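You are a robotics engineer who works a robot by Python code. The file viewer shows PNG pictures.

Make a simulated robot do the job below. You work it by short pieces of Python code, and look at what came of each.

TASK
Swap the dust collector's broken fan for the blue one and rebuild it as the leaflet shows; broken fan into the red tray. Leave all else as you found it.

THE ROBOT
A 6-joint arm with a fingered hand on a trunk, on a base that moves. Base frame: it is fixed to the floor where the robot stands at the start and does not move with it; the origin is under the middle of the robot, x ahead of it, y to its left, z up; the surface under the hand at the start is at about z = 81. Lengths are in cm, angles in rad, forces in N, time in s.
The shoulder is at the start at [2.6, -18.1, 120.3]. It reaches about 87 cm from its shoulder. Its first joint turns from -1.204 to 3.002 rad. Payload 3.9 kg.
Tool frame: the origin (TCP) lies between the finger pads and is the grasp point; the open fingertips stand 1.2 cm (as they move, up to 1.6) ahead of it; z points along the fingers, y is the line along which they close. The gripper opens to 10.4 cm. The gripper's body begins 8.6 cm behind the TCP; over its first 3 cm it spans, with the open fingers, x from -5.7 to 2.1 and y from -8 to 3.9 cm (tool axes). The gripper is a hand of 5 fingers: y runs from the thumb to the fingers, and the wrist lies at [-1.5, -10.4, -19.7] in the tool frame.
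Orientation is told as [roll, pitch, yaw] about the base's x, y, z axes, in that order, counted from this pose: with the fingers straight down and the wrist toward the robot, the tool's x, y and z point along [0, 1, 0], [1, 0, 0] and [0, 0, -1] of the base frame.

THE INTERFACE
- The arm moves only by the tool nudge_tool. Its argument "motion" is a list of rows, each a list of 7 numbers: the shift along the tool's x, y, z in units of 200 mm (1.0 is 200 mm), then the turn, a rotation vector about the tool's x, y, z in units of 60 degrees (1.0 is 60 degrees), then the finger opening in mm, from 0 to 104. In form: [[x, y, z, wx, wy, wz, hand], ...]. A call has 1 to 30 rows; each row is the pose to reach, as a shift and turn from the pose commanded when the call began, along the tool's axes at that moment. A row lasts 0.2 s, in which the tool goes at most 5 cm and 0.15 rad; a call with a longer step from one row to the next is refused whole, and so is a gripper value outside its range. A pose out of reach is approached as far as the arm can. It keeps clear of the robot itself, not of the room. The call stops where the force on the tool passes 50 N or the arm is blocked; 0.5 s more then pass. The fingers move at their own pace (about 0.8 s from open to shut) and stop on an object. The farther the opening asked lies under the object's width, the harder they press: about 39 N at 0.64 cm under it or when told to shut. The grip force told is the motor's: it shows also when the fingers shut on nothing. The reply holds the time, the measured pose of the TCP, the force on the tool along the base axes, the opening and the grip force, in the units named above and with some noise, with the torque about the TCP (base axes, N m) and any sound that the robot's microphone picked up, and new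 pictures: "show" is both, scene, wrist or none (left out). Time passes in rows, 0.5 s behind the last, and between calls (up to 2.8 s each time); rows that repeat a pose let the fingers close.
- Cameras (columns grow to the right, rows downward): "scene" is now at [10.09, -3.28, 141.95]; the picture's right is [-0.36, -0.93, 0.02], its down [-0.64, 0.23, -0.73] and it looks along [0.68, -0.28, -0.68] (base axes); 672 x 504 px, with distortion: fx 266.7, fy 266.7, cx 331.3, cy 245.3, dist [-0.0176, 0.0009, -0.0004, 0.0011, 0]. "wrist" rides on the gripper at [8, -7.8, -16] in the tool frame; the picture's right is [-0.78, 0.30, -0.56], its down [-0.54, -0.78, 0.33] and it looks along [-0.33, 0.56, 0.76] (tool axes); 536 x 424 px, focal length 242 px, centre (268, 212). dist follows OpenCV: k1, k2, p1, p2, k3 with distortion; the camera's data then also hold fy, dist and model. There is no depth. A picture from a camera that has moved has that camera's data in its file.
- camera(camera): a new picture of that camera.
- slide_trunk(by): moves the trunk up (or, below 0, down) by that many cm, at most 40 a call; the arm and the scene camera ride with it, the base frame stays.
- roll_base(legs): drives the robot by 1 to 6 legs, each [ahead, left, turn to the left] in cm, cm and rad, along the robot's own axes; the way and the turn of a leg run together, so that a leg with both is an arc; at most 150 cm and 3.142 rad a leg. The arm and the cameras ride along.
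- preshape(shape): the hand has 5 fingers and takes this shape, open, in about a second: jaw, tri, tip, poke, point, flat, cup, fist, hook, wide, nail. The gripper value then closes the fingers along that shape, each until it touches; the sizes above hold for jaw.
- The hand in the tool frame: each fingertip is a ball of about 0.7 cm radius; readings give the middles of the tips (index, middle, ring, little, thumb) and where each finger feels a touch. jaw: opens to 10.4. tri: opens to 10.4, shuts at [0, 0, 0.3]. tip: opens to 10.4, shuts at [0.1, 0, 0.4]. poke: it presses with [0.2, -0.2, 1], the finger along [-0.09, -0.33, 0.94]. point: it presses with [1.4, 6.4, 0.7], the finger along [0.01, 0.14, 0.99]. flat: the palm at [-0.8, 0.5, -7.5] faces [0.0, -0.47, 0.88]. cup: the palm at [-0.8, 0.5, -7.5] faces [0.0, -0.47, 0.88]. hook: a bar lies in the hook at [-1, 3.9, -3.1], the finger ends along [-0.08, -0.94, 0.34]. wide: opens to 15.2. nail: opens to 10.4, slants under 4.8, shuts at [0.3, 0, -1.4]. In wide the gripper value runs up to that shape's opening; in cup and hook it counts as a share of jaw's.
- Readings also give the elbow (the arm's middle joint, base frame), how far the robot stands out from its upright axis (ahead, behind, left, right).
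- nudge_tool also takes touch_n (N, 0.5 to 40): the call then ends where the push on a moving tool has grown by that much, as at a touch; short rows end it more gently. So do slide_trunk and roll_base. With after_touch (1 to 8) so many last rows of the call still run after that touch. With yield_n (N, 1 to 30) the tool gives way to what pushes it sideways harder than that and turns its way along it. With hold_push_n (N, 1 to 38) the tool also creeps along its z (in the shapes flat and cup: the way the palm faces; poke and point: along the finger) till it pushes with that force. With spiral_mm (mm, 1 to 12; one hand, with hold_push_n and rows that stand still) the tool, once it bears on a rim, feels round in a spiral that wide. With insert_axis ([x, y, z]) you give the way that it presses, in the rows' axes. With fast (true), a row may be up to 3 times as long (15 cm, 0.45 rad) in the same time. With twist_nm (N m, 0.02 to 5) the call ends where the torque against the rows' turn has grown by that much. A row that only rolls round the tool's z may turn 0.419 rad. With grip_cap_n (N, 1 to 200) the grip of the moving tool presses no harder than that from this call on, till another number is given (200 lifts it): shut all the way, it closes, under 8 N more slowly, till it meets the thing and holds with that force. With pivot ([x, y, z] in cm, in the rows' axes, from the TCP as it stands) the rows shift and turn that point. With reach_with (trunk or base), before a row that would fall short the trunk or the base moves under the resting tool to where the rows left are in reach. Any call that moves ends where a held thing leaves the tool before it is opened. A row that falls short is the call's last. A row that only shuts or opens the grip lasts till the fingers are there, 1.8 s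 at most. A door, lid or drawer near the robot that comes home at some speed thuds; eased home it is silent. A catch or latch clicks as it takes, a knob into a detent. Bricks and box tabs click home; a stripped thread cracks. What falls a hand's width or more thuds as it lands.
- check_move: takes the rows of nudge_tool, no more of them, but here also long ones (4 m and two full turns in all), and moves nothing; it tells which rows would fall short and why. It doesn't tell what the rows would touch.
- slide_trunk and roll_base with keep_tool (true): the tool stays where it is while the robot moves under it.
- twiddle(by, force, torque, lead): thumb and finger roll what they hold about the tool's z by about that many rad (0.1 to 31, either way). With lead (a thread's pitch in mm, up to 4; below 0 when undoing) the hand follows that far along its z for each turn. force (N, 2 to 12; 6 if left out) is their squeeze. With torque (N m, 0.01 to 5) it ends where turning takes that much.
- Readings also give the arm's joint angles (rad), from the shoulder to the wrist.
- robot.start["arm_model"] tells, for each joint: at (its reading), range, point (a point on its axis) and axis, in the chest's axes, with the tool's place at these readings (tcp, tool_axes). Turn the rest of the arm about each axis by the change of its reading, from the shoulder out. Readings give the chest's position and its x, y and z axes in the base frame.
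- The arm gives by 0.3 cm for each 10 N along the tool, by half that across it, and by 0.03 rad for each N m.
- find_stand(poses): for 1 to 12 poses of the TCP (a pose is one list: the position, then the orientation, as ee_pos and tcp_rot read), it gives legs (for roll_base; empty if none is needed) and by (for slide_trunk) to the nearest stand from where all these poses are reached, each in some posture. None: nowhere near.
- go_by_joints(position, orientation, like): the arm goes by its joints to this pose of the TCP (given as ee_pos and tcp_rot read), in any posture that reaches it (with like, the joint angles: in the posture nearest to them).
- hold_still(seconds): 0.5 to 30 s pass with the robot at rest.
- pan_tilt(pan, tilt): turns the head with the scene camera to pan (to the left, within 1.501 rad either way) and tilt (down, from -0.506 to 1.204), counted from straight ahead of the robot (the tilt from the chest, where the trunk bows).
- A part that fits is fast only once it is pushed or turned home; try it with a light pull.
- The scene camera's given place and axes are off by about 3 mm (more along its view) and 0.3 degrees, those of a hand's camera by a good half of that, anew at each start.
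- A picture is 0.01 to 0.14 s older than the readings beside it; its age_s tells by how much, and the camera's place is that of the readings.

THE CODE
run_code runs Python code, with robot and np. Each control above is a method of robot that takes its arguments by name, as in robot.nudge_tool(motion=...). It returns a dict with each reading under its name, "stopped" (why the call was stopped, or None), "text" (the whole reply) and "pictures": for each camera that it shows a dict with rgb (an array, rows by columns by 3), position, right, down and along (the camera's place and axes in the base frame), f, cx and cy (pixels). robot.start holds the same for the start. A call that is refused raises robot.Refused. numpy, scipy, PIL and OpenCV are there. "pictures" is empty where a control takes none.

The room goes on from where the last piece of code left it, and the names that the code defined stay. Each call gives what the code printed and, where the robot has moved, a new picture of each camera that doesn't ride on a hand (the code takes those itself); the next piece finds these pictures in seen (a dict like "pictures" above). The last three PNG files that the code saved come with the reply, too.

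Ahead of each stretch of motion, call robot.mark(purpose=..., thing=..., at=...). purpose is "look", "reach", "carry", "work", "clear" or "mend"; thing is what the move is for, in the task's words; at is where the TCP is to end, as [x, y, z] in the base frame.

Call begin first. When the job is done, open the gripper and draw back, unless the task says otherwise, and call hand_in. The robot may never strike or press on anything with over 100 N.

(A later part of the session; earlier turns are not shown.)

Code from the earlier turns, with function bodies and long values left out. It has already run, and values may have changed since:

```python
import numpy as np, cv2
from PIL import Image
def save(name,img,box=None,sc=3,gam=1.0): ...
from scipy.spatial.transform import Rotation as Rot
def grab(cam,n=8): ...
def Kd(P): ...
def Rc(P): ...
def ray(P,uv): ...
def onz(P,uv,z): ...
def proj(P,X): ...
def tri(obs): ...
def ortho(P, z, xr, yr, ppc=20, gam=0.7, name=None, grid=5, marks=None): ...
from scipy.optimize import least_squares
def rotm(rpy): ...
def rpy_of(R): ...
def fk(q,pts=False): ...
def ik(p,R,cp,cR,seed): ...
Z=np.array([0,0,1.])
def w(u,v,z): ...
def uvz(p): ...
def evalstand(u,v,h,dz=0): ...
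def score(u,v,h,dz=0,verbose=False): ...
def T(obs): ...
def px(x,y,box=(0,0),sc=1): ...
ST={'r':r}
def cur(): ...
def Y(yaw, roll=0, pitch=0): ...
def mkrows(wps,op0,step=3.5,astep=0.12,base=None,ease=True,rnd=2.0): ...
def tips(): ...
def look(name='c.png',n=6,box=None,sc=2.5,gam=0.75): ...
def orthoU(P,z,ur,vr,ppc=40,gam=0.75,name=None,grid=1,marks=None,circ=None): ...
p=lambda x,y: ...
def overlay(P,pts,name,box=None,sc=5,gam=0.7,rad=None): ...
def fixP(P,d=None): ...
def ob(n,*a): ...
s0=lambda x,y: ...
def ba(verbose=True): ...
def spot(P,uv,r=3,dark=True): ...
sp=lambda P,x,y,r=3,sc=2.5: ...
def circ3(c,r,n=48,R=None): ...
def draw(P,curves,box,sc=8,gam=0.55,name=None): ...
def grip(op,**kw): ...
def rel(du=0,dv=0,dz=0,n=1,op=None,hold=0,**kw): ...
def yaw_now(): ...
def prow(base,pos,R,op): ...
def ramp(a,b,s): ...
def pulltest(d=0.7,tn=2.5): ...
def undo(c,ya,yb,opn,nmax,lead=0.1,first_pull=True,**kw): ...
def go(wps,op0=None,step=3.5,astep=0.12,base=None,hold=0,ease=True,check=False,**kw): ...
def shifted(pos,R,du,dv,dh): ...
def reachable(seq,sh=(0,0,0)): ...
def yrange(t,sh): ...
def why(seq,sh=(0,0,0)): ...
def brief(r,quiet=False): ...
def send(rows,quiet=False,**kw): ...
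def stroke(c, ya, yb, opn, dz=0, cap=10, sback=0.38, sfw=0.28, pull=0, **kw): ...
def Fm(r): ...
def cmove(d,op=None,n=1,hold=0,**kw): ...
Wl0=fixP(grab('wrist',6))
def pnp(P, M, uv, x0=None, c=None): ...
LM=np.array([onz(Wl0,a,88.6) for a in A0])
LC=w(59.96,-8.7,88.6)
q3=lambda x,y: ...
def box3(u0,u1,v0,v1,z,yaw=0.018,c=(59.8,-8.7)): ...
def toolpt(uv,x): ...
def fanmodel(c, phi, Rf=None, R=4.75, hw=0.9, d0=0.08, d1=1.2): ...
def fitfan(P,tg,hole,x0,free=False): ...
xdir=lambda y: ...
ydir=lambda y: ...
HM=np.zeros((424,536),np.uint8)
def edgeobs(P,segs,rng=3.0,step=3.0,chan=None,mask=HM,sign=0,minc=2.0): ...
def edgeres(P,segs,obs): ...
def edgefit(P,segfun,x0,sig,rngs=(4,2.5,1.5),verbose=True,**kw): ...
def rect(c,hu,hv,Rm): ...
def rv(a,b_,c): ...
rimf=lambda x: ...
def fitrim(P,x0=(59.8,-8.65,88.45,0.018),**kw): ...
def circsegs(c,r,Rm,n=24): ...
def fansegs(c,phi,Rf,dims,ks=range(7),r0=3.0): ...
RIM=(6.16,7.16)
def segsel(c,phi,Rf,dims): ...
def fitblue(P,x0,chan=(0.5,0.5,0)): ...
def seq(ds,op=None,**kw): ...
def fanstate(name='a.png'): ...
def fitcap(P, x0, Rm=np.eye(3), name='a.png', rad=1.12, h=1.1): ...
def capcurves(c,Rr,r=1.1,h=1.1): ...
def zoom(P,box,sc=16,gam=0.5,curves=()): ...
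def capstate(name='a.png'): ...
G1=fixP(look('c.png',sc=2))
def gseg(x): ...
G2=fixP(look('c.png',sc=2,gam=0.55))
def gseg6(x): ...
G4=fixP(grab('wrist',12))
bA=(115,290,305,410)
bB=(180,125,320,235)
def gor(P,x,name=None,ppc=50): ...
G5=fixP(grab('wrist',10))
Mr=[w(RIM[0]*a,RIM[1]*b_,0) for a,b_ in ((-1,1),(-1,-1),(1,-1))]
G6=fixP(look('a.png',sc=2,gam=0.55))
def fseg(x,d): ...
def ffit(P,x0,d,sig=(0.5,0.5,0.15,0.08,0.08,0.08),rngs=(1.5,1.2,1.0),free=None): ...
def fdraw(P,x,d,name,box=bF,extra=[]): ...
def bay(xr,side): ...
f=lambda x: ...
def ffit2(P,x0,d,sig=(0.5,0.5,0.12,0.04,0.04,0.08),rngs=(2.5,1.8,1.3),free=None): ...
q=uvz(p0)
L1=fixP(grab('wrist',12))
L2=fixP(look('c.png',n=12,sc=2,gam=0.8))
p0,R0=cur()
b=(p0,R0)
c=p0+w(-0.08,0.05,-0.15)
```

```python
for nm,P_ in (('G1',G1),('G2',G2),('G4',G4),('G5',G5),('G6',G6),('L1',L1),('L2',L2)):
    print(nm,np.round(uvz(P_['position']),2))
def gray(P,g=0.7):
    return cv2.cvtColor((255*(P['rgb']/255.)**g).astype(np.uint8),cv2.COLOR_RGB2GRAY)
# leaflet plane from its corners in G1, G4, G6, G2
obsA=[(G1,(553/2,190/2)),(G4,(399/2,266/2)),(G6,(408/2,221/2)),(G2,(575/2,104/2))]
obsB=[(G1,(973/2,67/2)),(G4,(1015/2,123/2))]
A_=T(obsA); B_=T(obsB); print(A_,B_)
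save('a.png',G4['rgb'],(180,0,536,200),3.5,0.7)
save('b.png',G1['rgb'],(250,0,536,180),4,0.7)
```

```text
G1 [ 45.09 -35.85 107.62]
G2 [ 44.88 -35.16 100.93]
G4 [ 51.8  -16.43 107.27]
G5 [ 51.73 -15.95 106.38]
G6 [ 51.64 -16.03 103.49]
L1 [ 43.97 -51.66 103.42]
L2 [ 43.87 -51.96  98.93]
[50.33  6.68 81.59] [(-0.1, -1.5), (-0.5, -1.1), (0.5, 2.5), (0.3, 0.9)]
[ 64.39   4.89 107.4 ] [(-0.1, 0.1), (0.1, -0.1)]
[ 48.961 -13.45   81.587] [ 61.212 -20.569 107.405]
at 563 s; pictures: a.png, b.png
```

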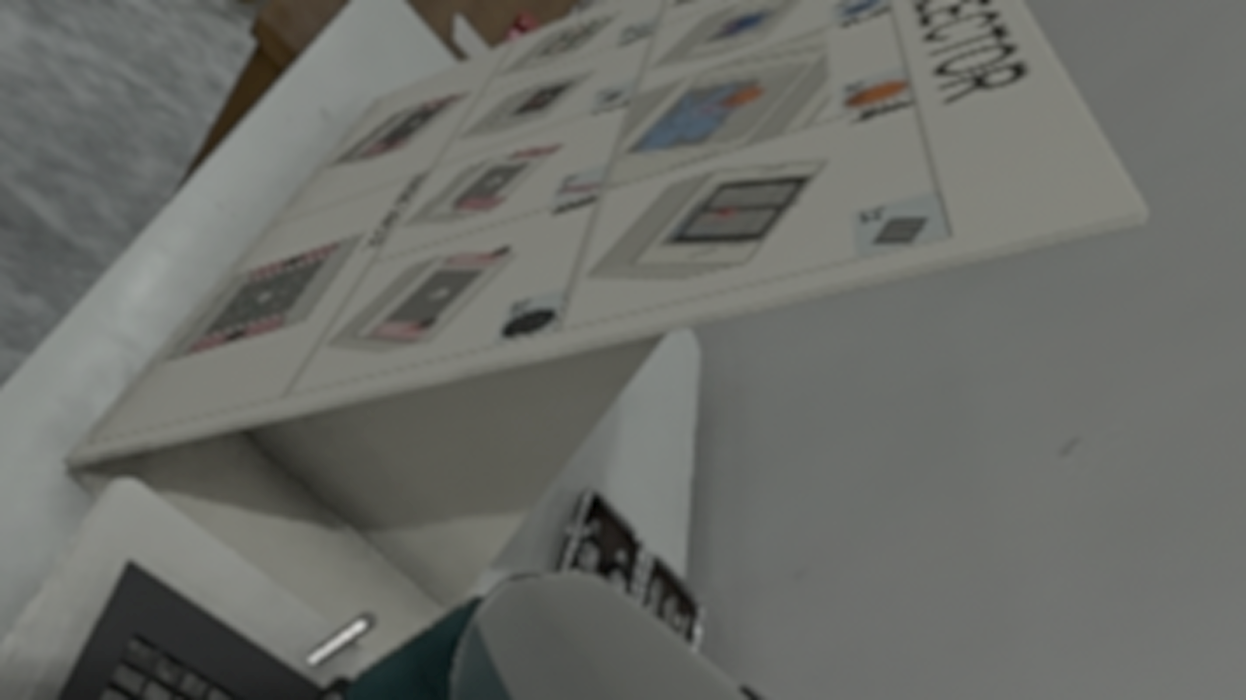

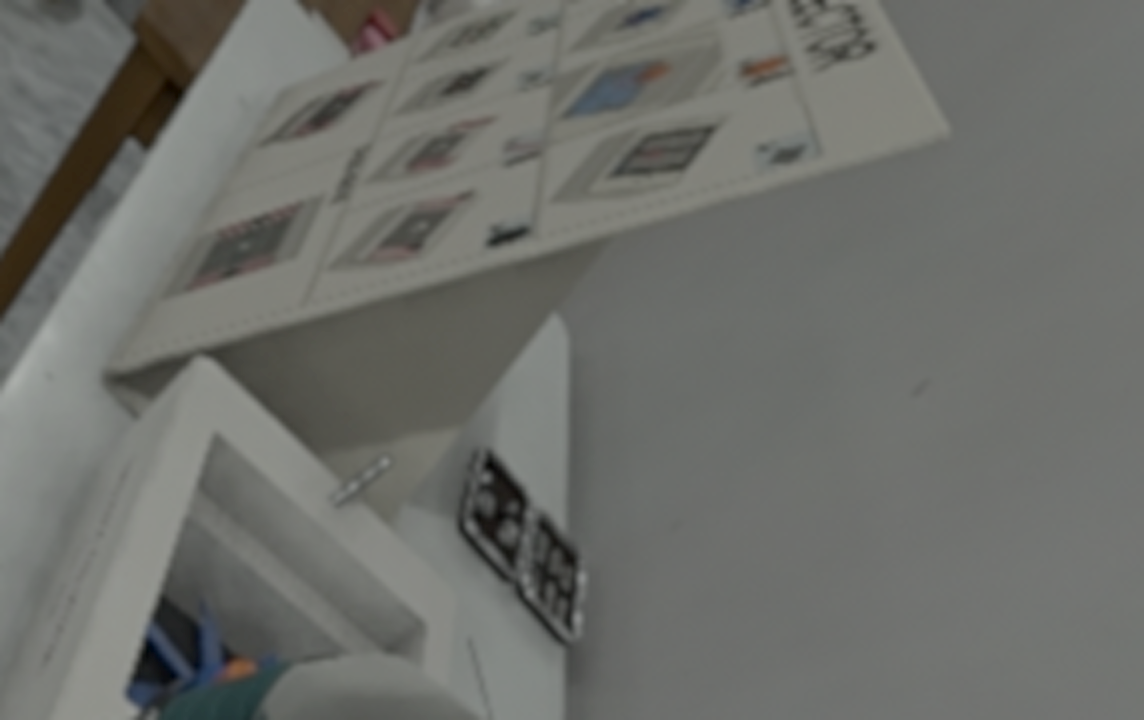

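```python
from scipy.ndimage import map_coordinates
def rays(P,uv):
    uv=np.atleast_2d(uv); return ((uv[:,0]-P['cx'])/P['f'])[:,None]*np.array(P['right'])+((uv[:,1]-P['cy'])/P['f'])[:,None]*np.array(P['down'])+np.array(P['along'])
def onplane(P,uv,n,X0):
    d=rays(P,uv); o=np.array(P['position']); return o+d*(((X0-o)@n)/(d@n))[:,None]
hL=w(1.79,14.06,0); nL=np.cross(hL,B_-A_); nL/=np.linalg.norm(nL)
def polymask(pts):
    m=np.zeros((424,536),np.uint8); cv2.fillPoly(m,[np.array(pts,np.int32)],255); return m
regs=[(polymask([(222,115),(490,53),(465,6),(350,6),(292,33)]),nL,A_,70),
      (polymask([(335,135),(350,135),(383,172),(375,180),(338,160)]),Z,w(75,20,82),6),
      (polymask([(45,8),(235,8),(215,50),(95,175),(80,140),(50,105)]),Z,w(0,0,0),30)]
FE=[]
for m,n_,X0,k in regs:
    c_=cv2.goodFeaturesToTrack(gray(G4),k,0.02,8,mask=m,blockSize=5)
    for c in c_[:,0]: FE.append(dict(uv=c.astype(float),n=n_,X=onplane(G4,c,n_,X0)[0]))
print(len(FE))
def match(Pr,P,fe,h=7,s=6,minc=0.85,mask=None):
    gr=gray(Pr).astype(np.float32); g=gray(P).astype(np.float32); out={}
    for i,f_ in enumerate(fe):
        c=proj(Pr,f_['X'])[0]; st=0.5
        def grid(r): 
            a=np.arange(-r,r+0.01,st); xx,yy=np.meshgrid(a,a); return np.c_[xx.ravel(),yy.ravel()]+c,len(a)
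        q_,n1=grid(h); 
        if q_.min()<1 or q_[:,0].max()>534 or q_[:,1].max()>422: continue
        tp=map_coordinates(gr,[q_[:,1],q_[:,0]],order=3,prefilter=False).reshape(n1,n1).astype(np.float32)
        q_,n2=grid(h+s); uv=proj(P,onplane(Pr,q_,f_['n'],f_['X']))
        cc=proj(P,f_['X'])[0]
        if cc.min()<7 or cc[0]>528 or cc[1]>416: continue
        im=map_coordinates(g,[uv[:,1],uv[:,0]],order=3,prefilter=False,mode='nearest').reshape(n2,n2).astype(np.float32)
        r=cv2.matchTemplate(im,tp,cv2.TM_CCOEFF_NORMED); j,k=np.unravel_index(r.argmax(),r.shape)
        if r[j,k]<minc or min(j,k)==0 or max(j,k)==r.shape[0]-1: continue
        H=np.array([[r[j,k+1]-2*r[j,k]+r[j,k-1],(r[j+1,k+1]-r[j+1,k-1]-r[j-1,k+1]+r[j-1,k-1])/4],[0,r[j+1,k]-2*r[j,k]+r[j-1,k]]]); H[1,0]=H[0,1]
        d=-np.linalg.solve(H,[(r[j,k+1]-r[j,k-1])/2,(r[j+1,k]-r[j-1,k])/2])
        if np.abs(d).max()>1.5: continue
        o=proj(P,onplane(Pr,c+(np.array([k,j])+d)*st-s,f_['n'],f_['X']))[0]
        if mask is not None and mask[int(np.clip(o[1],0,423)),int(np.clip(o[0],0,535))]: continue
        out[i]=o
    return out
PICS=dict(G4=G4,G5=G5,G6=G6,G1=G1,G2=G2)
OB={'G4':{i:f_['uv'] for i,f_ in enumerate(FE)}}
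for k in ('G5','G6','G1','G2'):
    OB[k]=match(G4,PICS[k],FE,mask=HM); e=np.array([OB[k][i]-proj(PICS[k],FE[i]['X'])[0] for i in OB[k]]); print(k,len(e),np.round(np.median(e,0),2),np.round(e.std(0),2))
# stud zooms
def zoom(P,X,r=16,sc=10,g=0.7):
    c=np.round(proj(P,X)[0]).astype(int); b=(c[0]-r,c[1]-r,c[0]+r,c[1]+r)
    pad=np.pad(P['rgb'],((50,50),(50,50),(0,0)),mode='edge')
    a=cv2.resize(pad[b[1]+50:b[3]+50,b[0]+50:b[2]+50],None,fx=sc,fy=sc,interpolation=cv2.INTER_CUBIC).astype(float)
    a=(a-a.min())/(a.max()-a.min()); return (255*a**g).astype(np.uint8),b
SB={}; rows_=[]
for sn,X in (('R',w(60.05,-17.75,89.8)),('L',w(59.75,0.45,89.8))):
    r_=[]
    for k,P_ in (('G4',G4),('G5',G5),('G6',G6),('G2',G2)):
        a,b_=zoom(P_,X,18,9); SB[sn,k]=b_; r_.append(a)
    rows_.append(np.hstack(r_))
Image.fromarray(np.vstack(rows_)).save('a.png')
```

```text
92
G5 76 [-1.2  -1.13] [0.36 0.41]
G6 58 [-0.62 -1.44] [0.94 1.43]
G1 71 [ 0.23 -1.13] [1.58 0.63]
G2 22 [-0.45 -1.44] [0.14 0.11]
at 563 s; pictures: a.png
```

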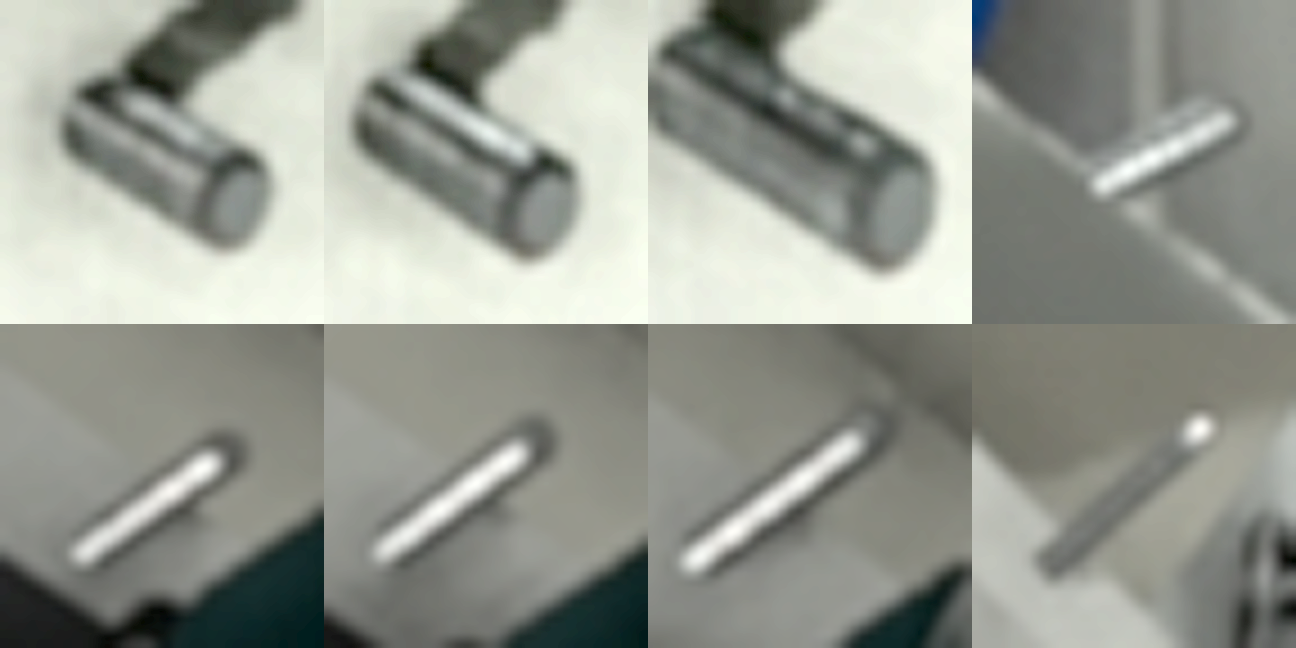

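```python
def sp(sn,k,x,y): b_=SB[sn,k]; return np.array([b_[0]+(x+0.5)/9-0.5,b_[1]+(y+0.5)/9-0.5])
STO=[('G4',-1,sp('R','G4',236,203)),('G5',-1,sp('R','G5',221,215)),('G6',-1,sp('R','G6',249,212)),('G2',-1,sp('R','G2',250,118)),
     ('G4',1,sp('L','G4',225,128)),('G5',1,sp('L','G5',211,116)),('G6',1,sp('L','G6',224,101)),('G2',1,sp('L','G2',228,101))]
RO={}
for k in ('G6','G1','G2'):
    xr=fitrim(PICS[k],(59.85,-8.63,88.05,0.018)); print(k,np.round(xr,3))
    RO[k]=edgeobs(PICS[k],rect(w(*xr[:3]),*RIM,rv(0,0,xr[3])),1.2)
RC=[('G4',1,px(82,182,bA,6)),('G4',2,px(957,498,bA,6)),('G5',1,px(64,222,bA,6)),('G5',2,px(992,511,bA,6)),('G5',0,px(222,270,bB,7))]
def mv(P,d):
    Q=dict(P); R=Rot.from_rotvec(d[3:]).as_matrix(); Q['position']=np.array(P['position'])+d[:3]
    for k in('right','down','along'): Q[k]=R@np.array(P[k])
    return Q
keys=list(PICS); uv0=np.array([f_['uv'] for f_ in FE])
kind=np.array([0 if f_['n'] is nL else (2 if abs(f_['X'][2])<1 else 1) for f_ in FE])
def unpack(x):
    C={k:mv(PICS[k],x[6*i:6*i+6]) for i,k in enumerate(keys)}; y=x[6*len(keys):]
    n=nL+y[0]*hL/np.linalg.norm(hL)+y[1]*(B_-A_)/np.linalg.norm(B_-A_); n/=np.linalg.norm(n)
    X=np.zeros((len(FE),3)); X[kind==0]=onplane(C['G4'],uv0[kind==0],n,A_+nL*y[2]); X[kind==1]=onplane(C['G4'],uv0[kind==1],Z,Z*y[3]); X[kind==2]=onplane(C['G4'],uv0[kind==2],Z,Z*0)
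    return C,X,y,n
def stud(y,s): return w(y[4],y[5],y[8])+rv(0,0,y[6])@w(y[9]*s+y[10],y[7]*s,0)
def res(x):
    C,X,y,n=unpack(x); r=[]
    for k in keys[1:]:
        ii=list(OB[k]); r.append((proj(C[k],X[ii])-np.array([OB[k][i] for i in ii])).ravel()/0.25)
    rs=rect(w(y[4],y[5],88.05),*RIM,rv(0,0,y[6]))
    for k in RO: r.append(edgeres(C[k],rs,RO[k])/0.3)
    for k,j,o in RC: r.append((proj(C[k],w(y[4],y[5],88.05)+rv(0,0,y[6])@Mr[j])[0]-o)/0.7)
    for k,s,o in STO: r.append((proj(C[k],stud(y,s))[0]-o)/0.3)
    r.append((x[:6*len(keys)].reshape(-1,6)/np.array([.15,.15,.15,.004,.004,.004])).ravel()); r.append(y[9:11]/0.02)
    return np.concatenate(r)
x0=np.r_[np.zeros(6*len(keys)),0,0,0,82,59.85,-8.63,0.018,9.15,91,0,0]
sol=least_squares(res,x0,loss='soft_l1',x_scale='jac'); C,XF,yb,nb=unpack(sol.x)
print(np.round(sol.x[:30].reshape(-1,6),3)); print(np.round(yb,3)); print('rms',np.median(np.abs(sol.fun)))
print([np.round(proj(C[k],stud(yb,s))[0]-o,2) for k,s,o in STO])
SR,SL=stud(yb,-1),stud(yb,1); print(uvz(SR),uvz(SL))
```

```text
n 163 med 0.09 G6 [59.827 -8.556 88.099  0.019]
n 49 med 0.04 G1 [59.855 -8.771 88.12   0.024]
n 89 med 0.09 G2 [59.752 -8.696 88.159  0.019]
[[-0.116  0.032  0.013  0.005  0.003  0.001]
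 [ 0.013 -0.019 -0.013  0.005  0.    -0.   ]
 [-0.005 -0.057 -0.048  0.003  0.002 -0.001]
 [ 0.031  0.034 -0.071  0.004  0.002  0.   ]
 [ 0.057  0.008  0.005  0.001  0.004 -0.   ]]
[ 0.068 -0.024 -0.486 82.053 59.806 -8.58   0.018  9.155 90.776 -0.011 -0.003]
rms 0.23463774660058334
[array([0.11, 0.14]), array([-0.15, -0.27]), array([-0.12, -0.09]), array([0.3 , 0.14]), array([ 0.25, -0.24]), array([ 0.11, -0.19]), array([0.09, 0.05]), array([-0.31,  0.39])]
[ 59.976 -17.733  90.776] [59.629  0.573 90.776]
at 563 s; pictures: none, as the robot has not moved
```

```python
def lseg(x,d): return rect(w(*x[:3]),d[0],d[1],rv(*x[3:6]))
def lholes(x): return [w(*x[:3])+rv(*x[3:6])@w(0,s*9.155,0) for s in (-1,1)]
def circ3(c,r,Rm=np.eye(3),n=24): return np.array([c+Rm@w(r*np.cos(a),r*np.sin(a),0) for a in np.linspace(0,2*np.pi,n,endpoint=False)])
def zdraw(P,X,curves,r=12,sc=14,g=0.8):
    a,b_=zoom(P,X,r,sc,g); a=a.copy()
    for Cc in curves:
        uv=(proj(P,Cc)-b_[:2]+0.5)*sc-0.5; cv2.polylines(a,[np.round(uv*8).astype(np.int32)],True,(0,255,0),1,cv2.LINE_AA,3)
    return a
ims=[]
for P_ in (L1,L2):
    y=edgefit(P_,lambda y:lseg(y[:6],y[6:]),(52.5,-44.8,81.5,0,0,0.021,9.2,10.65),[1,1,0.001,0.01,0.01,0.05,0.5,0.5],rngs=(5,3,1.5),minc=1.0); print(np.round(y,3))
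    ims.append(np.hstack([zdraw(P_,h_,[circ3(h_,0.33)]) for h_ in lholes(y)]))
Image.fromarray(np.vstack(ims)).save('a.png')
draw(L2,[np.array([s[0] for s in lseg(y,y[6:])])],(20,100,340,424),3.2,0.8,'b.png')
```

```text
n 226 med 0.13 [ 52.438 -44.799  81.5    -0.005  -0.004   0.024   9.067  10.73 ]
n 217 med 0.15 [ 52.354 -44.924  81.5    -0.001  -0.003   0.024   9.059  10.693]
at 563 s; pictures: a.png, b.png
```

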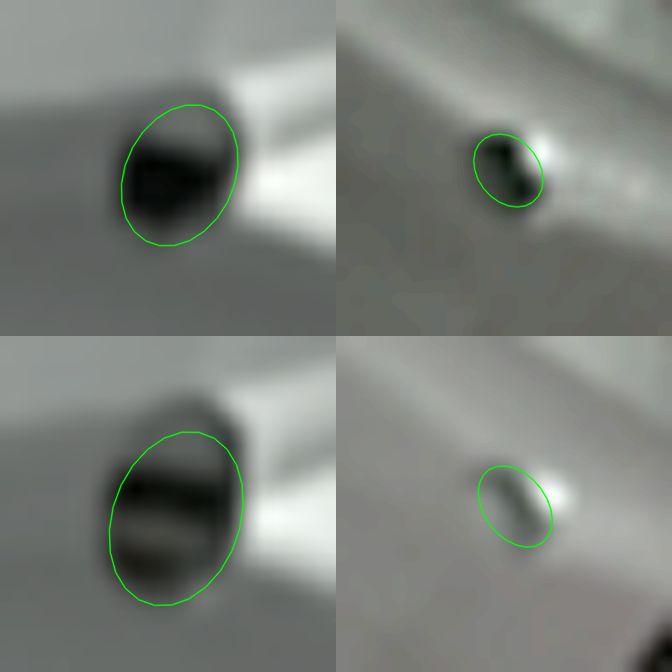

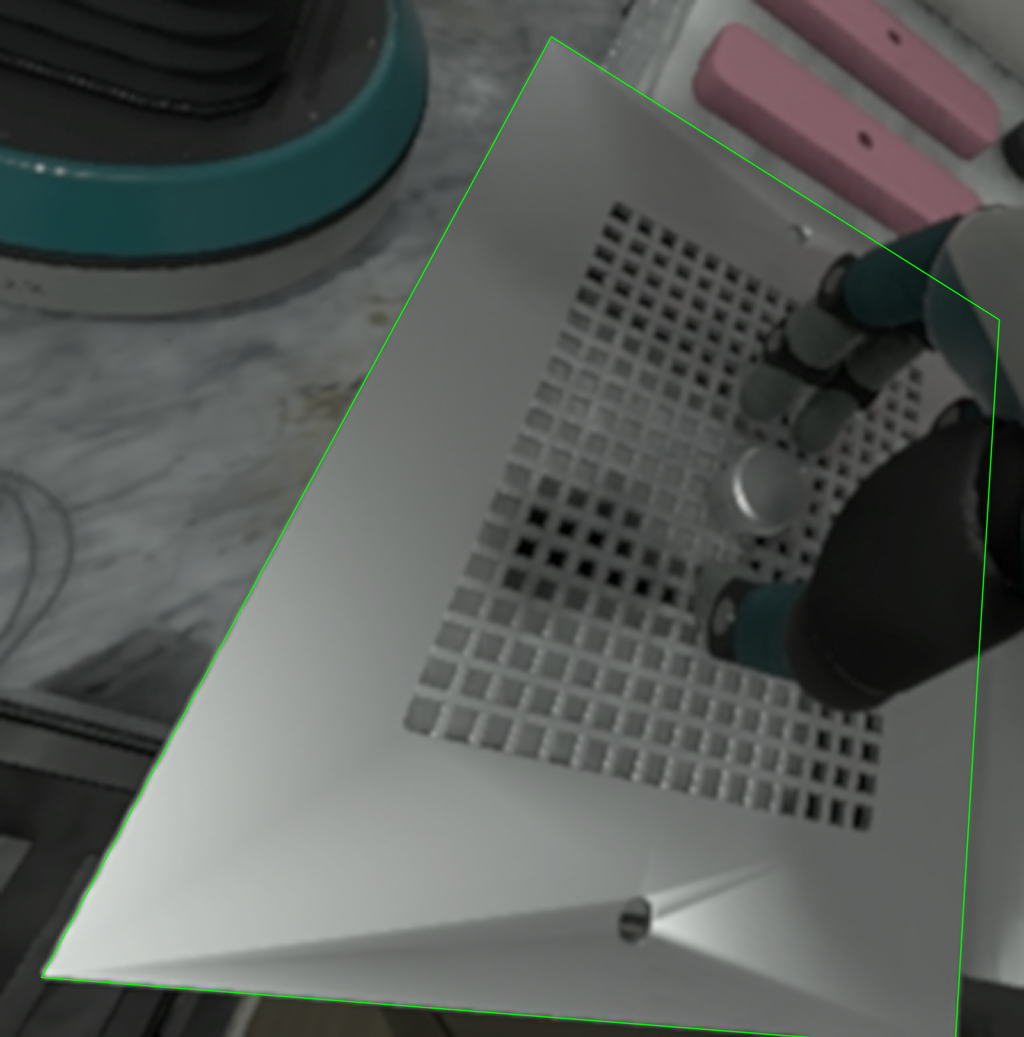

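```python
LD=(9.06,10.70)
robot.mark(purpose='carry',thing='grille',at=list(w(59.8,-8.6,89.8)))
p0,R0=cur(); q=uvz(p0); ST['op']=0
go([(w(q[0],q[1],86),R0,0),(w(53,-42.5,92),Y(1.45),0),(w(55,-34,95.2),Y(1.45),0),(w(59.4,-11,95.2),Y(1.45),0),(w(59.8,-8.6,94.5),Y(1.45),0),(w(59.8,-8.6,93.4),Y(1.45),0)],step=2.3,hold=2)
L4=fixP(look('c.png',n=12,sc=2,gam=0.8))
def locate(P,verbose=True):
    fe=[dict(X=XF[i],n=(nb if kind[i]==0 else Z)) for i in range(len(FE))]
    Q=P
    for it in range(2):
        ob=match(C['G4'],Q,fe,mask=HM); ii=list(ob); o=np.array([ob[i] for i in ii])
        s=least_squares(lambda d:np.r_[(proj(mv(P,d),XF[ii])-o).ravel()/0.25,d/np.array([.2,.2,.2,.006,.006,.006])],np.zeros(6),loss='cauchy',x_scale='jac'); Q=mv(P,s.x)
    cov=np.linalg.inv(s.jac.T@s.jac)
    if verbose: print('loc n',np.bincount(kind[ii]),'d',np.round(uvz(s.x[:3]),3),np.round(uvz(s.x[3:]),4),'med',np.round(np.median(np.abs(s.fun))*0.25,2),'sd',np.round(np.sqrt(np.diag(cov))[:3],3))
    return Q
Q=locate(L4); q=uvz(cur()[0])
xl=edgefit(Q,lambda y:lseg(y,LD),(q[0],q[1],q[2]-1.25,0,0,0.019),[1,1,0.3,0.1,0.1,0.1],rngs=(8,5,3,1.5),minc=1.0); print(np.round(xl,3))
draw(Q,[np.array([s[0] for s in lseg(xl,LD)])]+[circ3(h_,0.35) for h_ in lholes(xl)]+[circ3(s_,0.25) for s_ in (SR,SL)],(20,100,340,424),3.2,0.8,'b.png')
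```

```text
t569.1 uvz [59.93 -8.68 93.24] rot [0.001 0.    1.447] Fm [-0.2  0.2 -3.3] T [-0.02 -0.01  0.  ] open 0.83 grip 21.9 stop: no
   | touch: [[1.06, 0.96, 0.45], [-0.54, 0.76, 0.78], -, -, [0.18, -1.11, 0.39]]
loc n [48  3 28] d [-0.03  -0.04  -0.004] [ 0.005  0.002 -0.001] med 0.04 sd [0.018 0.017 0.013]
n 137 med 0.18 [59.347 -8.241 92.076  0.013 -0.045 -0.01 ]
at 569 s; pictures: scene, c.png, b.png
```

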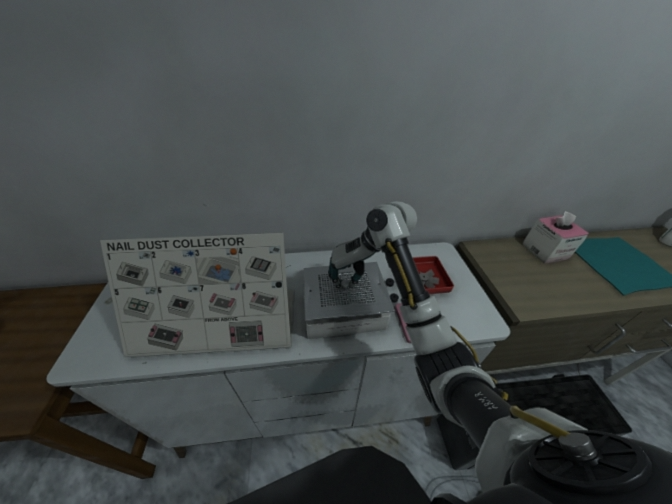

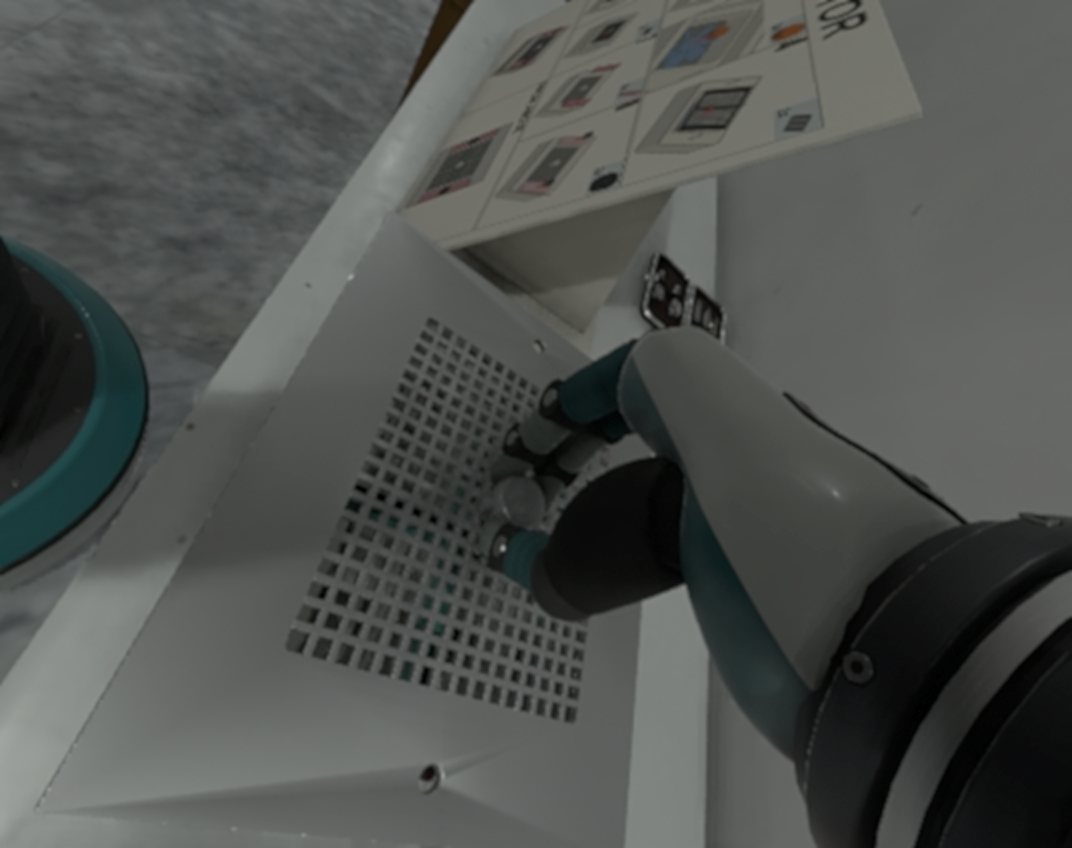

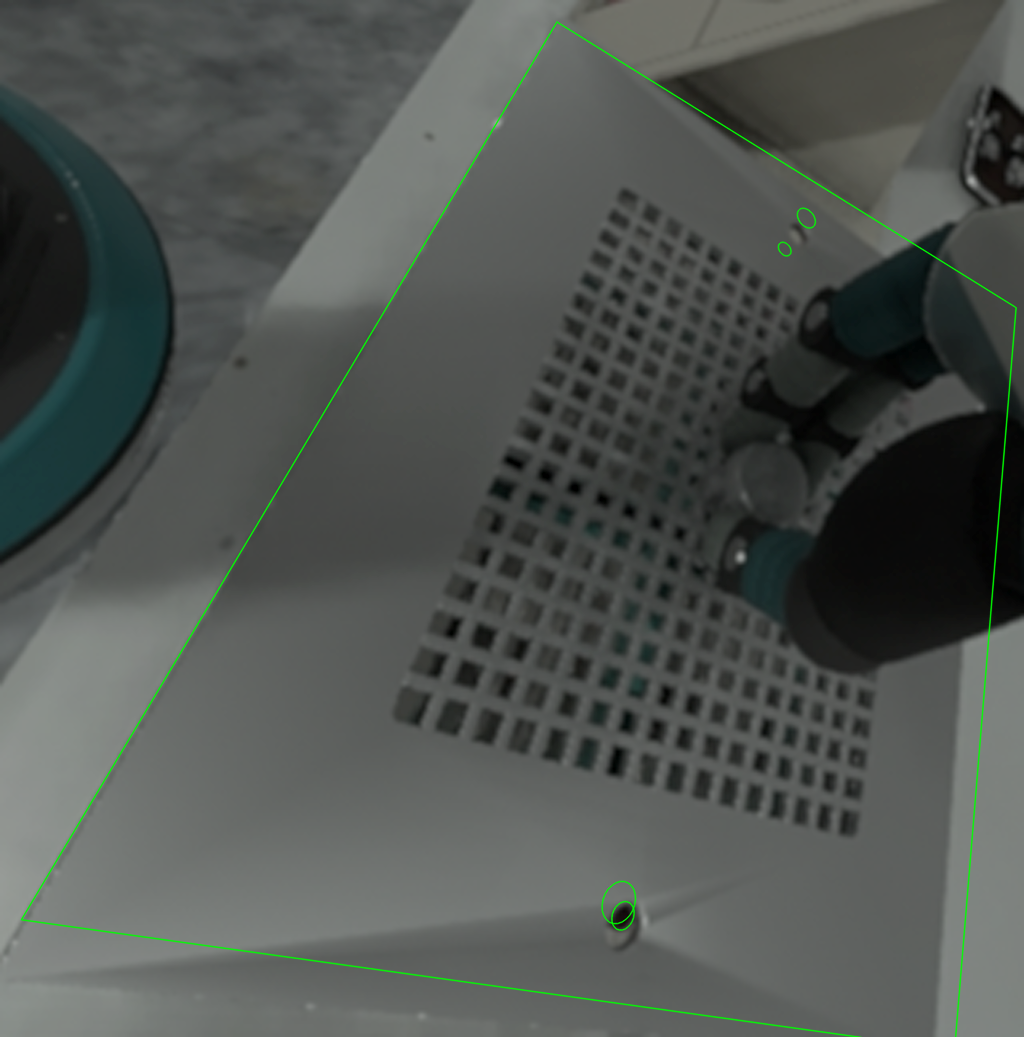

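```python
bL=(20,100,340,424)
yL2=y.copy(); cL=w(*yL2[:3]); RL=rv(*yL2[3:6])
gp=[RL.T@(onplane(L2,px(a,b_,bL,3.2),RL@Z,cL)[0]-cL) for a,b_ in ((617,201),(403,726),(868,831))]; print([np.round(uvz(g_),2) for g_ in gp])
ML=np.array(gp+[w(-9.06,10.7,0),w(0,-9.155,0),w(0,9.155,0)])
def lpnp(P,uvp,x0):
    f=lambda x: (proj(P,w(*x[:3])+(rv(*x[3:])@ML.T).T)-np.array(uvp)).ravel()
    s=least_squares(f,x0); return s.x,np.round(s.fun,1)
x0,e=lpnp(Q,[px(a,b_,bL,3.2) for a,b_ in ((622,186),(393,717),(855,838),(557,22),(623,926),(797,235))],(59.8,-8.6,92,0,0,0)); print(np.round(x0,3),e)
xl=edgefit(Q,lambda y:lseg(y,LD),x0,[.1,.1,0.1,0.01,0.01,0.01],rngs=(2,1.5),minc=0.8); print(np.round(xl,3))
def lshow(Q,xl):
    Rm=rv(*xl[3:]); c=w(*xl[:3])
    draw(Q,[np.array([s[0] for s in lseg(xl,LD)]),np.array([c+Rm@w(a*5.8,b_*6.7,0) for a,b_ in((1,1),(1,-1),(-1,-1),(-1,1))])]+[circ3(h_,0.35,Rm) for h_ in lholes(xl)],(10,100,340,424),3.2,0.8,'b.png')
    Image.fromarray(np.hstack([zdraw(Q,h_,[circ3(h_,0.35,Rm),circ3(s_,0.2)],14,16) for h_,s_ in zip(lholes(xl),(SR,SL))])).save('a.png')
    for h_,s_ in zip(lholes(xl),(SR,SL)): print('hole bottom - stud top',np.round(uvz(h_+Rm@w(0,0,-0.45)-s_),2))
lshow(Q,xl); tips()
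```

```text
[array([-5.66,  6.7 ,  0.  ]), array([-5.69, -6.66, -0.  ]), array([ 5.66, -6.68,  0.  ])]
[59.451 -8.611 91.956 -0.024  0.065 -0.006] [-0.4  1.2 -0.4 -0.3  0.  -0.8  0.6 -0.4  0.3  0.6  0.  -0.3]
n 200 med 0.14 [59.388 -8.574 92.079 -0.029  0.079 -0.008]
hole bottom - stud top [-0.69 -0.    1.12]
hole bottom - stud top [-0.21 -0.01  0.59]
tips [[1.02, 1.12, 0.34], [-0.79, 0.9, 0.42], [-2.5, -0.39, -6.58], [-3.63, -0.51, -6.98], [0.1, -1.36, 0.19]] q [0.534, 0.358, 0.0, 1.724, 0.995, -1.854, -0.85] trunk [-35.9, 9.8]
at 569 s; pictures: b.png, a.png
```

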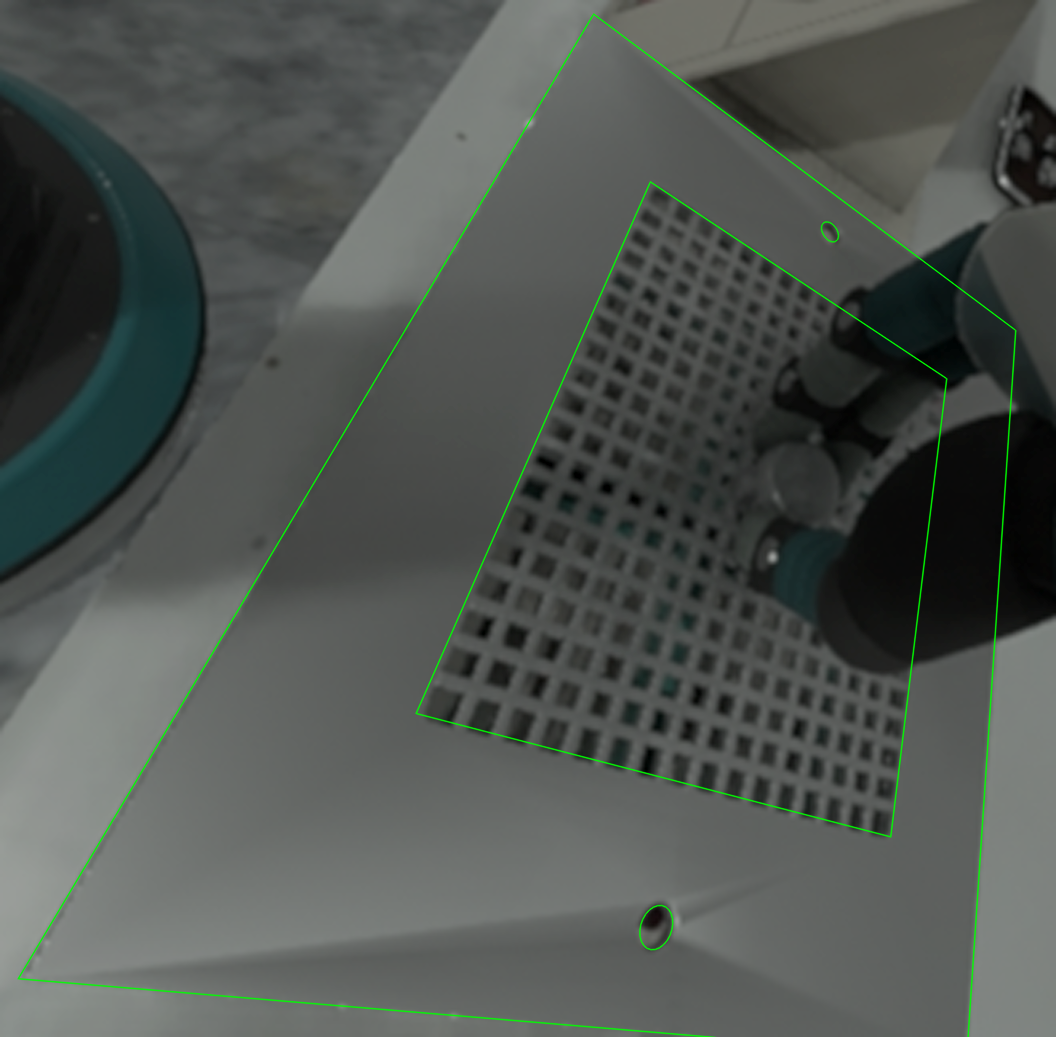

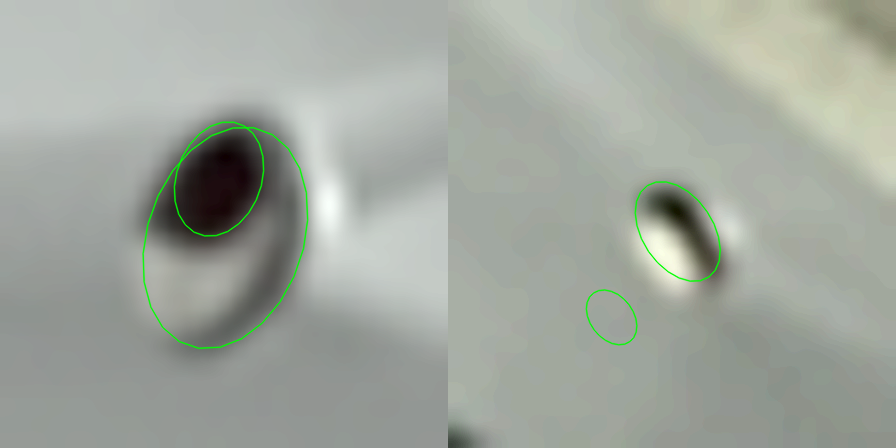

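```python
def lidcorr(Q,xl,ztop,tilt=(0,0),gain=1.0):
    # tool pose (as the robot reads it) that brings the grille to the studs' line
    p0,R0=cur(); dR=rv(tilt[0],tilt[1],yb[6])@rv(*xl[3:]).T
    dR=Rot.from_rotvec(Rot.from_matrix(dR).as_rotvec()*gain).as_matrix()
    tcpQ=p0+(np.array(Q['position'])-np.array(Q['raw_pos']))
    tgt=(SR+SL)/2; tgt=np.array([tgt[0],tgt[1],ztop])
    d=tgt-(tcpQ+dR@(w(*xl[:3])-tcpQ))
    return (p0,R0),d,dR
Q['raw_pos']=L4['position']
b,d,dR=lidcorr(Q,xl,91.75); print(np.round(uvz(d),2),np.round(uvz(Rot.from_matrix(dR).as_rotvec()),3))
rows=[prow(b,b[0]+d*t,Rot.from_rotvec(Rot.from_matrix(dR).as_rotvec()*min(1,t*1.3)).as_matrix()@b[1],0) for t in (0.25,0.5,0.75,1,1,1)]
send(rows,touch_n=2.5)
def lidlook(x0):
    P=fixP(grab('wrist',12)); Q=locate(P); Q['raw_pos']=P['position']
    x=edgefit(Q,lambda y:lseg(y,LD),x0,[.2,.2,0.15,0.02,0.02,0.02],rngs=(4,2.5,1.5),minc=0.8); print(np.round(x,3)); lshow(Q,x); return Q,x
Q,xl=lidlook((59.8,-8.58,91.75,0,0,0.019))
```

```text
[ 0.33 -0.03 -0.3 ] [ 0.029 -0.079  0.026]
t570.5 uvz [60.08 -8.65 92.96] rot [-0.076 -0.035  1.473] Fm [ 0.  -0.3 -3.2] T [ 0.01 -0.02  0.01] open 0.76 grip 22.3 stop: no
   | touch: [[0.97, 0.86, 0.35], [-0.38, 0.64, 0.83], -, -, [0.1, -1.19, 0.26]]
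loc n [51  2 23] d [-0.153 -0.04  -0.018] [ 0.003  0.004 -0.   ] med 0.03 sd [0.02  0.017 0.014]
n 86 med 0.32 [59.809 -8.712 91.446  0.06  -0.099  0.032]
hole bottom - stud top [ 0.19 -0.08 -0.31]
hole bottom - stud top [-0.09 -0.12  0.76]
at 571 s; pictures: scene, b.png, a.png
```

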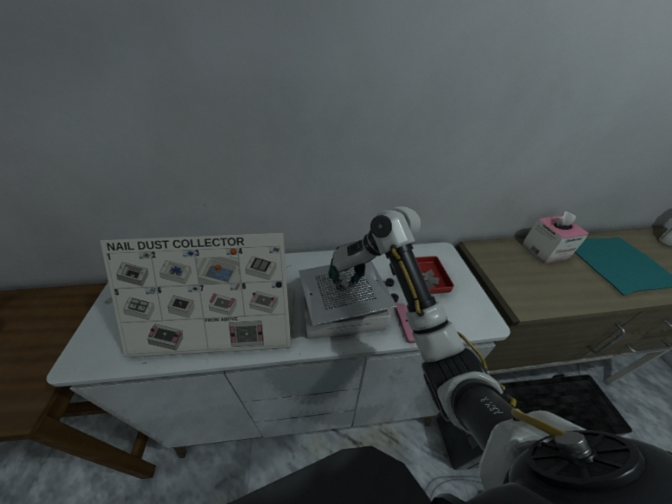

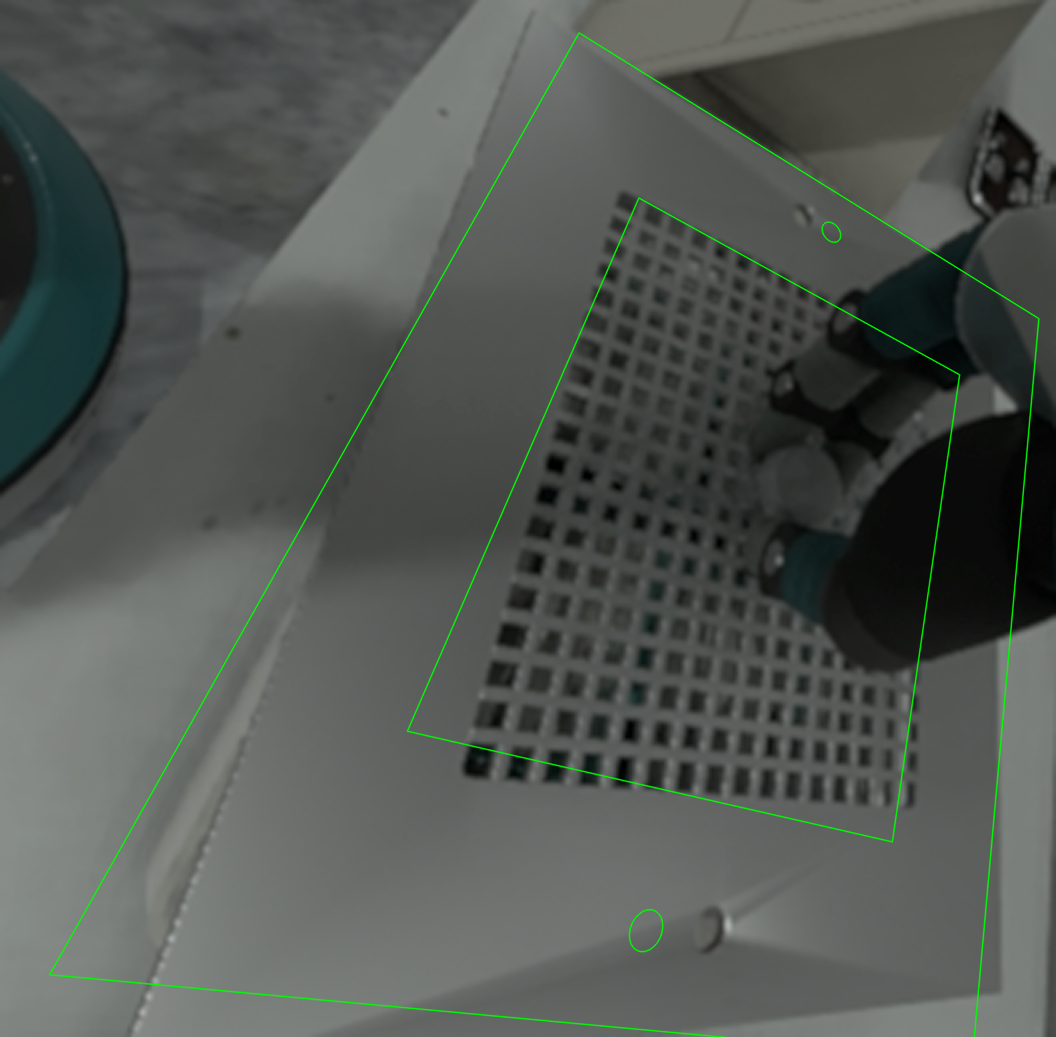

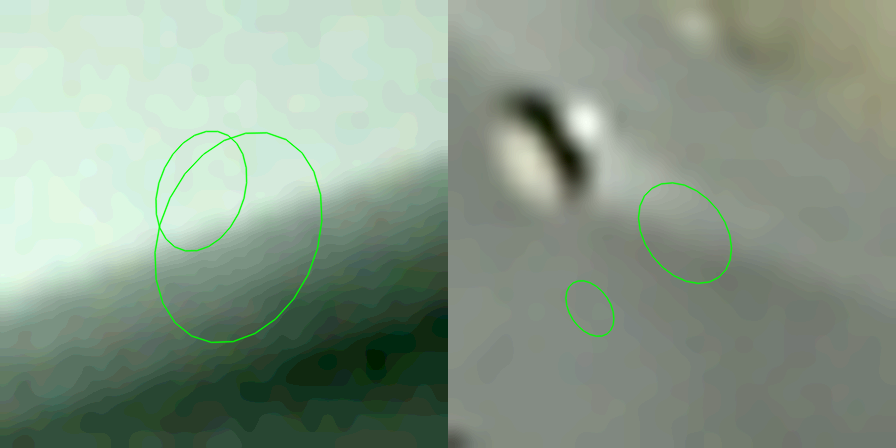

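```python
bM=(10,100,340,424)
x0,e=lpnp(Q,[px(a,b_,bM,3.2) for a,b_ in ((620,190),(462,777),(912,808),(535,8),(710,928),(803,215))],(59.8,-8.6,92,0,0,0.15)); print(np.round(x0,3),e)
xl=edgefit(Q,lambda y:lseg(y,LD),x0,[.1,.1,0.1,0.01,0.01,0.01],rngs=(2,1.5),minc=0.8); print(np.round(xl,3)); lshow(Q,xl); tips()
r=robot.camera(camera='wrist'); print(r['text'][:1200])
Q,xl=lidlook(xl)
```

```text
[59.85  -8.598 91.669  0.021  0.01   0.155] [ 0.4  0.4  0.2 -0.5 -0.1 -0.9 -0.3  0.  -0.3  1.1  0.2 -0.3]
n 209 med 0.17 [59.747 -8.581 91.791  0.008  0.015  0.154]
hole bottom - stud top [1.17 0.11 0.48]
hole bottom - stud top [-1.3  -0.11  0.65]
tips [[1.02, 1.12, 0.34], [-0.79, 0.9, 0.42], [-2.5, -0.39, -6.58], [-3.63, -0.51, -6.98], [-0.03, -1.43, 0.27]] q [0.487, 0.386, 0.0, 1.768, 1.021, -1.777, -0.902] trunk [-35.9, 9.8]
taken
loc n [51  2 23] d [-0.153 -0.04  -0.017] [ 0.003  0.004 -0.   ] med 0.04 sd [0.02  0.017 0.014]
n 210 med 0.17 [59.744 -8.578 91.794  0.007  0.016  0.154]
hole bottom - stud top [1.17 0.11 0.49]
hole bottom - stud top [-1.3  -0.1   0.64]
at 571 s; pictures: b.png, a.png
```

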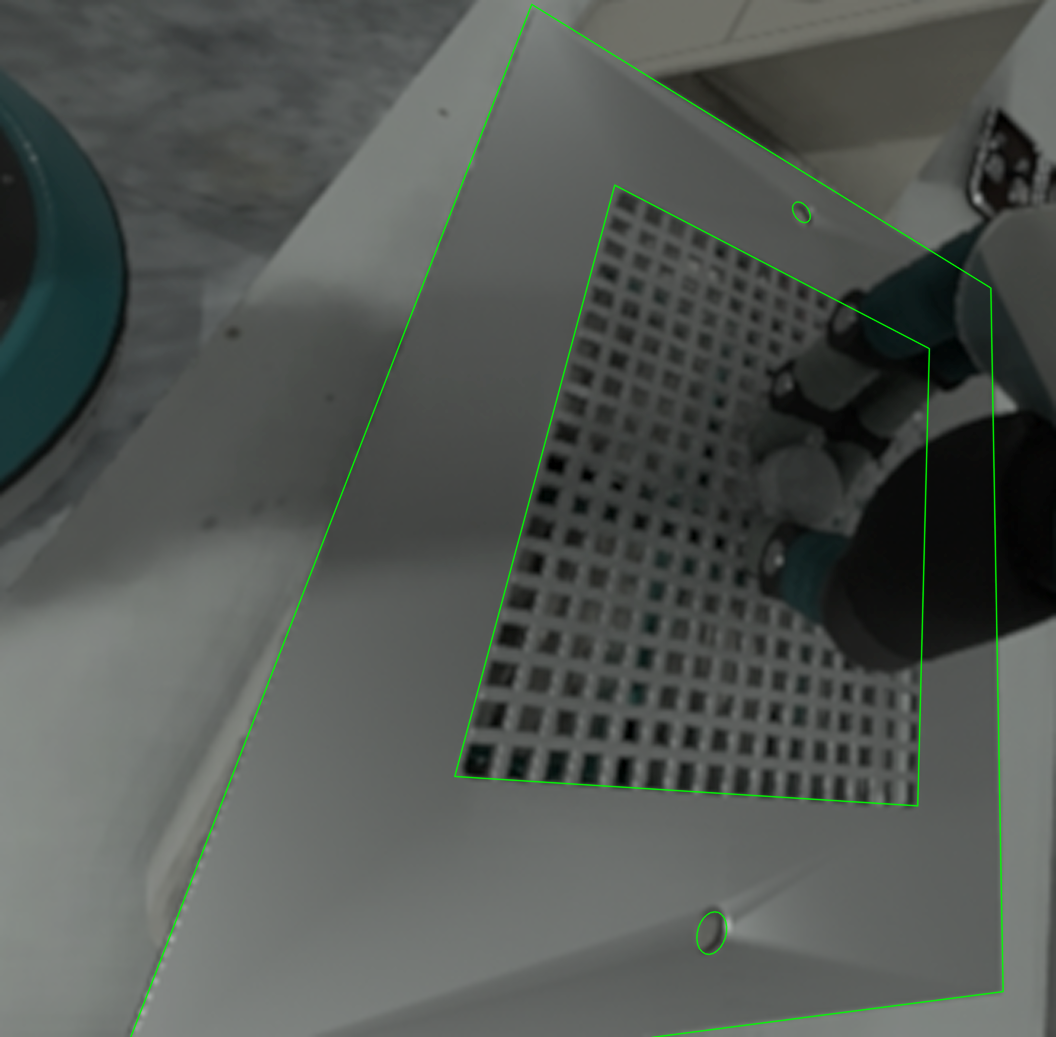

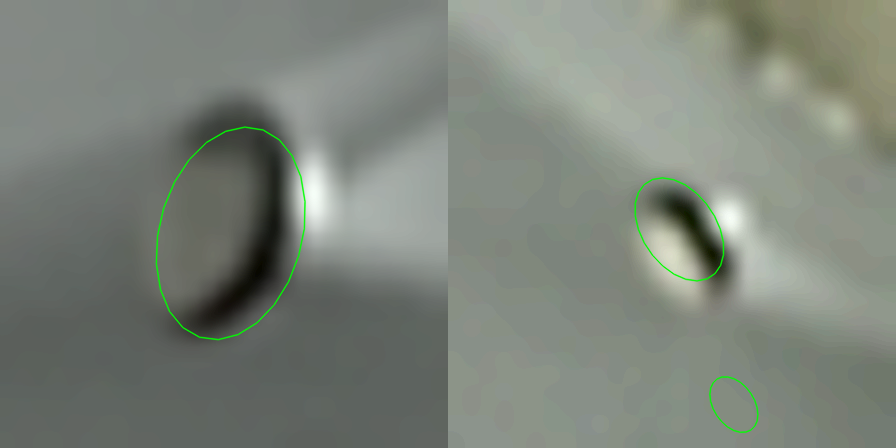

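```python
xm=xl.copy(); xm[:3]=(xl[:3]+np.array([59.85,-8.6,91.67]))/2; xm[3:5]=0
b,d,dR=lidcorr(Q,xm,xm[2]-0.12); print(np.round(uvz(d),2),np.round(uvz(Rot.from_matrix(dR).as_rotvec()),3))
rows=[prow(b,b[0]+d*t,Rot.from_rotvec(Rot.from_matrix(dR).as_rotvec()*t).as_matrix()@b[1],0) for t in (0.1,0.3,0.5,0.7,0.88,1,1,1)]
send(rows,touch_n=2.5); tips()
Q,xl=lidlook((59.76,-8.58,91.67,0.008,0.015,0.019))
```

```text
[-0.01 -0.01 -0.12] [ 0.     0.    -0.136]
t572.3 uvz [60.21 -8.7  92.9 ] rot [-0.077 -0.035  1.335] Fm [ 0.2 -0.4 -2.6] T [ 0.03  0.   -0.01] open 0.83 grip 21.5 stop: no
   | touch: [[1.05, 0.95, 0.43], [-0.35, 0.69, 1.02], -, -, [0.22, -1.23, 0.26]]
tips [[1.01, 1.21, 0.41], [-0.79, 0.9, 0.42], [-2.5, -0.39, -6.58], [-3.63, -0.51, -6.98], [0.16, -1.39, 0.17]] q [0.449, 0.379, 0.0, 1.822, 0.948, -1.719, -0.787] trunk [-35.9, 9.8]
loc n [34  2 16] d [-0.059 -0.023 -0.03 ] [0.005 0.004 0.001] med 0.05 sd [0.026 0.025 0.018]
n 98 med 0.25 [59.686 -8.493 91.931 -0.019  0.051 -0.008]
hole bottom - stud top [-0.38  0.08  0.88]
hole bottom - stud top [0.1  0.08 0.53]
at 572 s; pictures: scene, b.png, a.png
```

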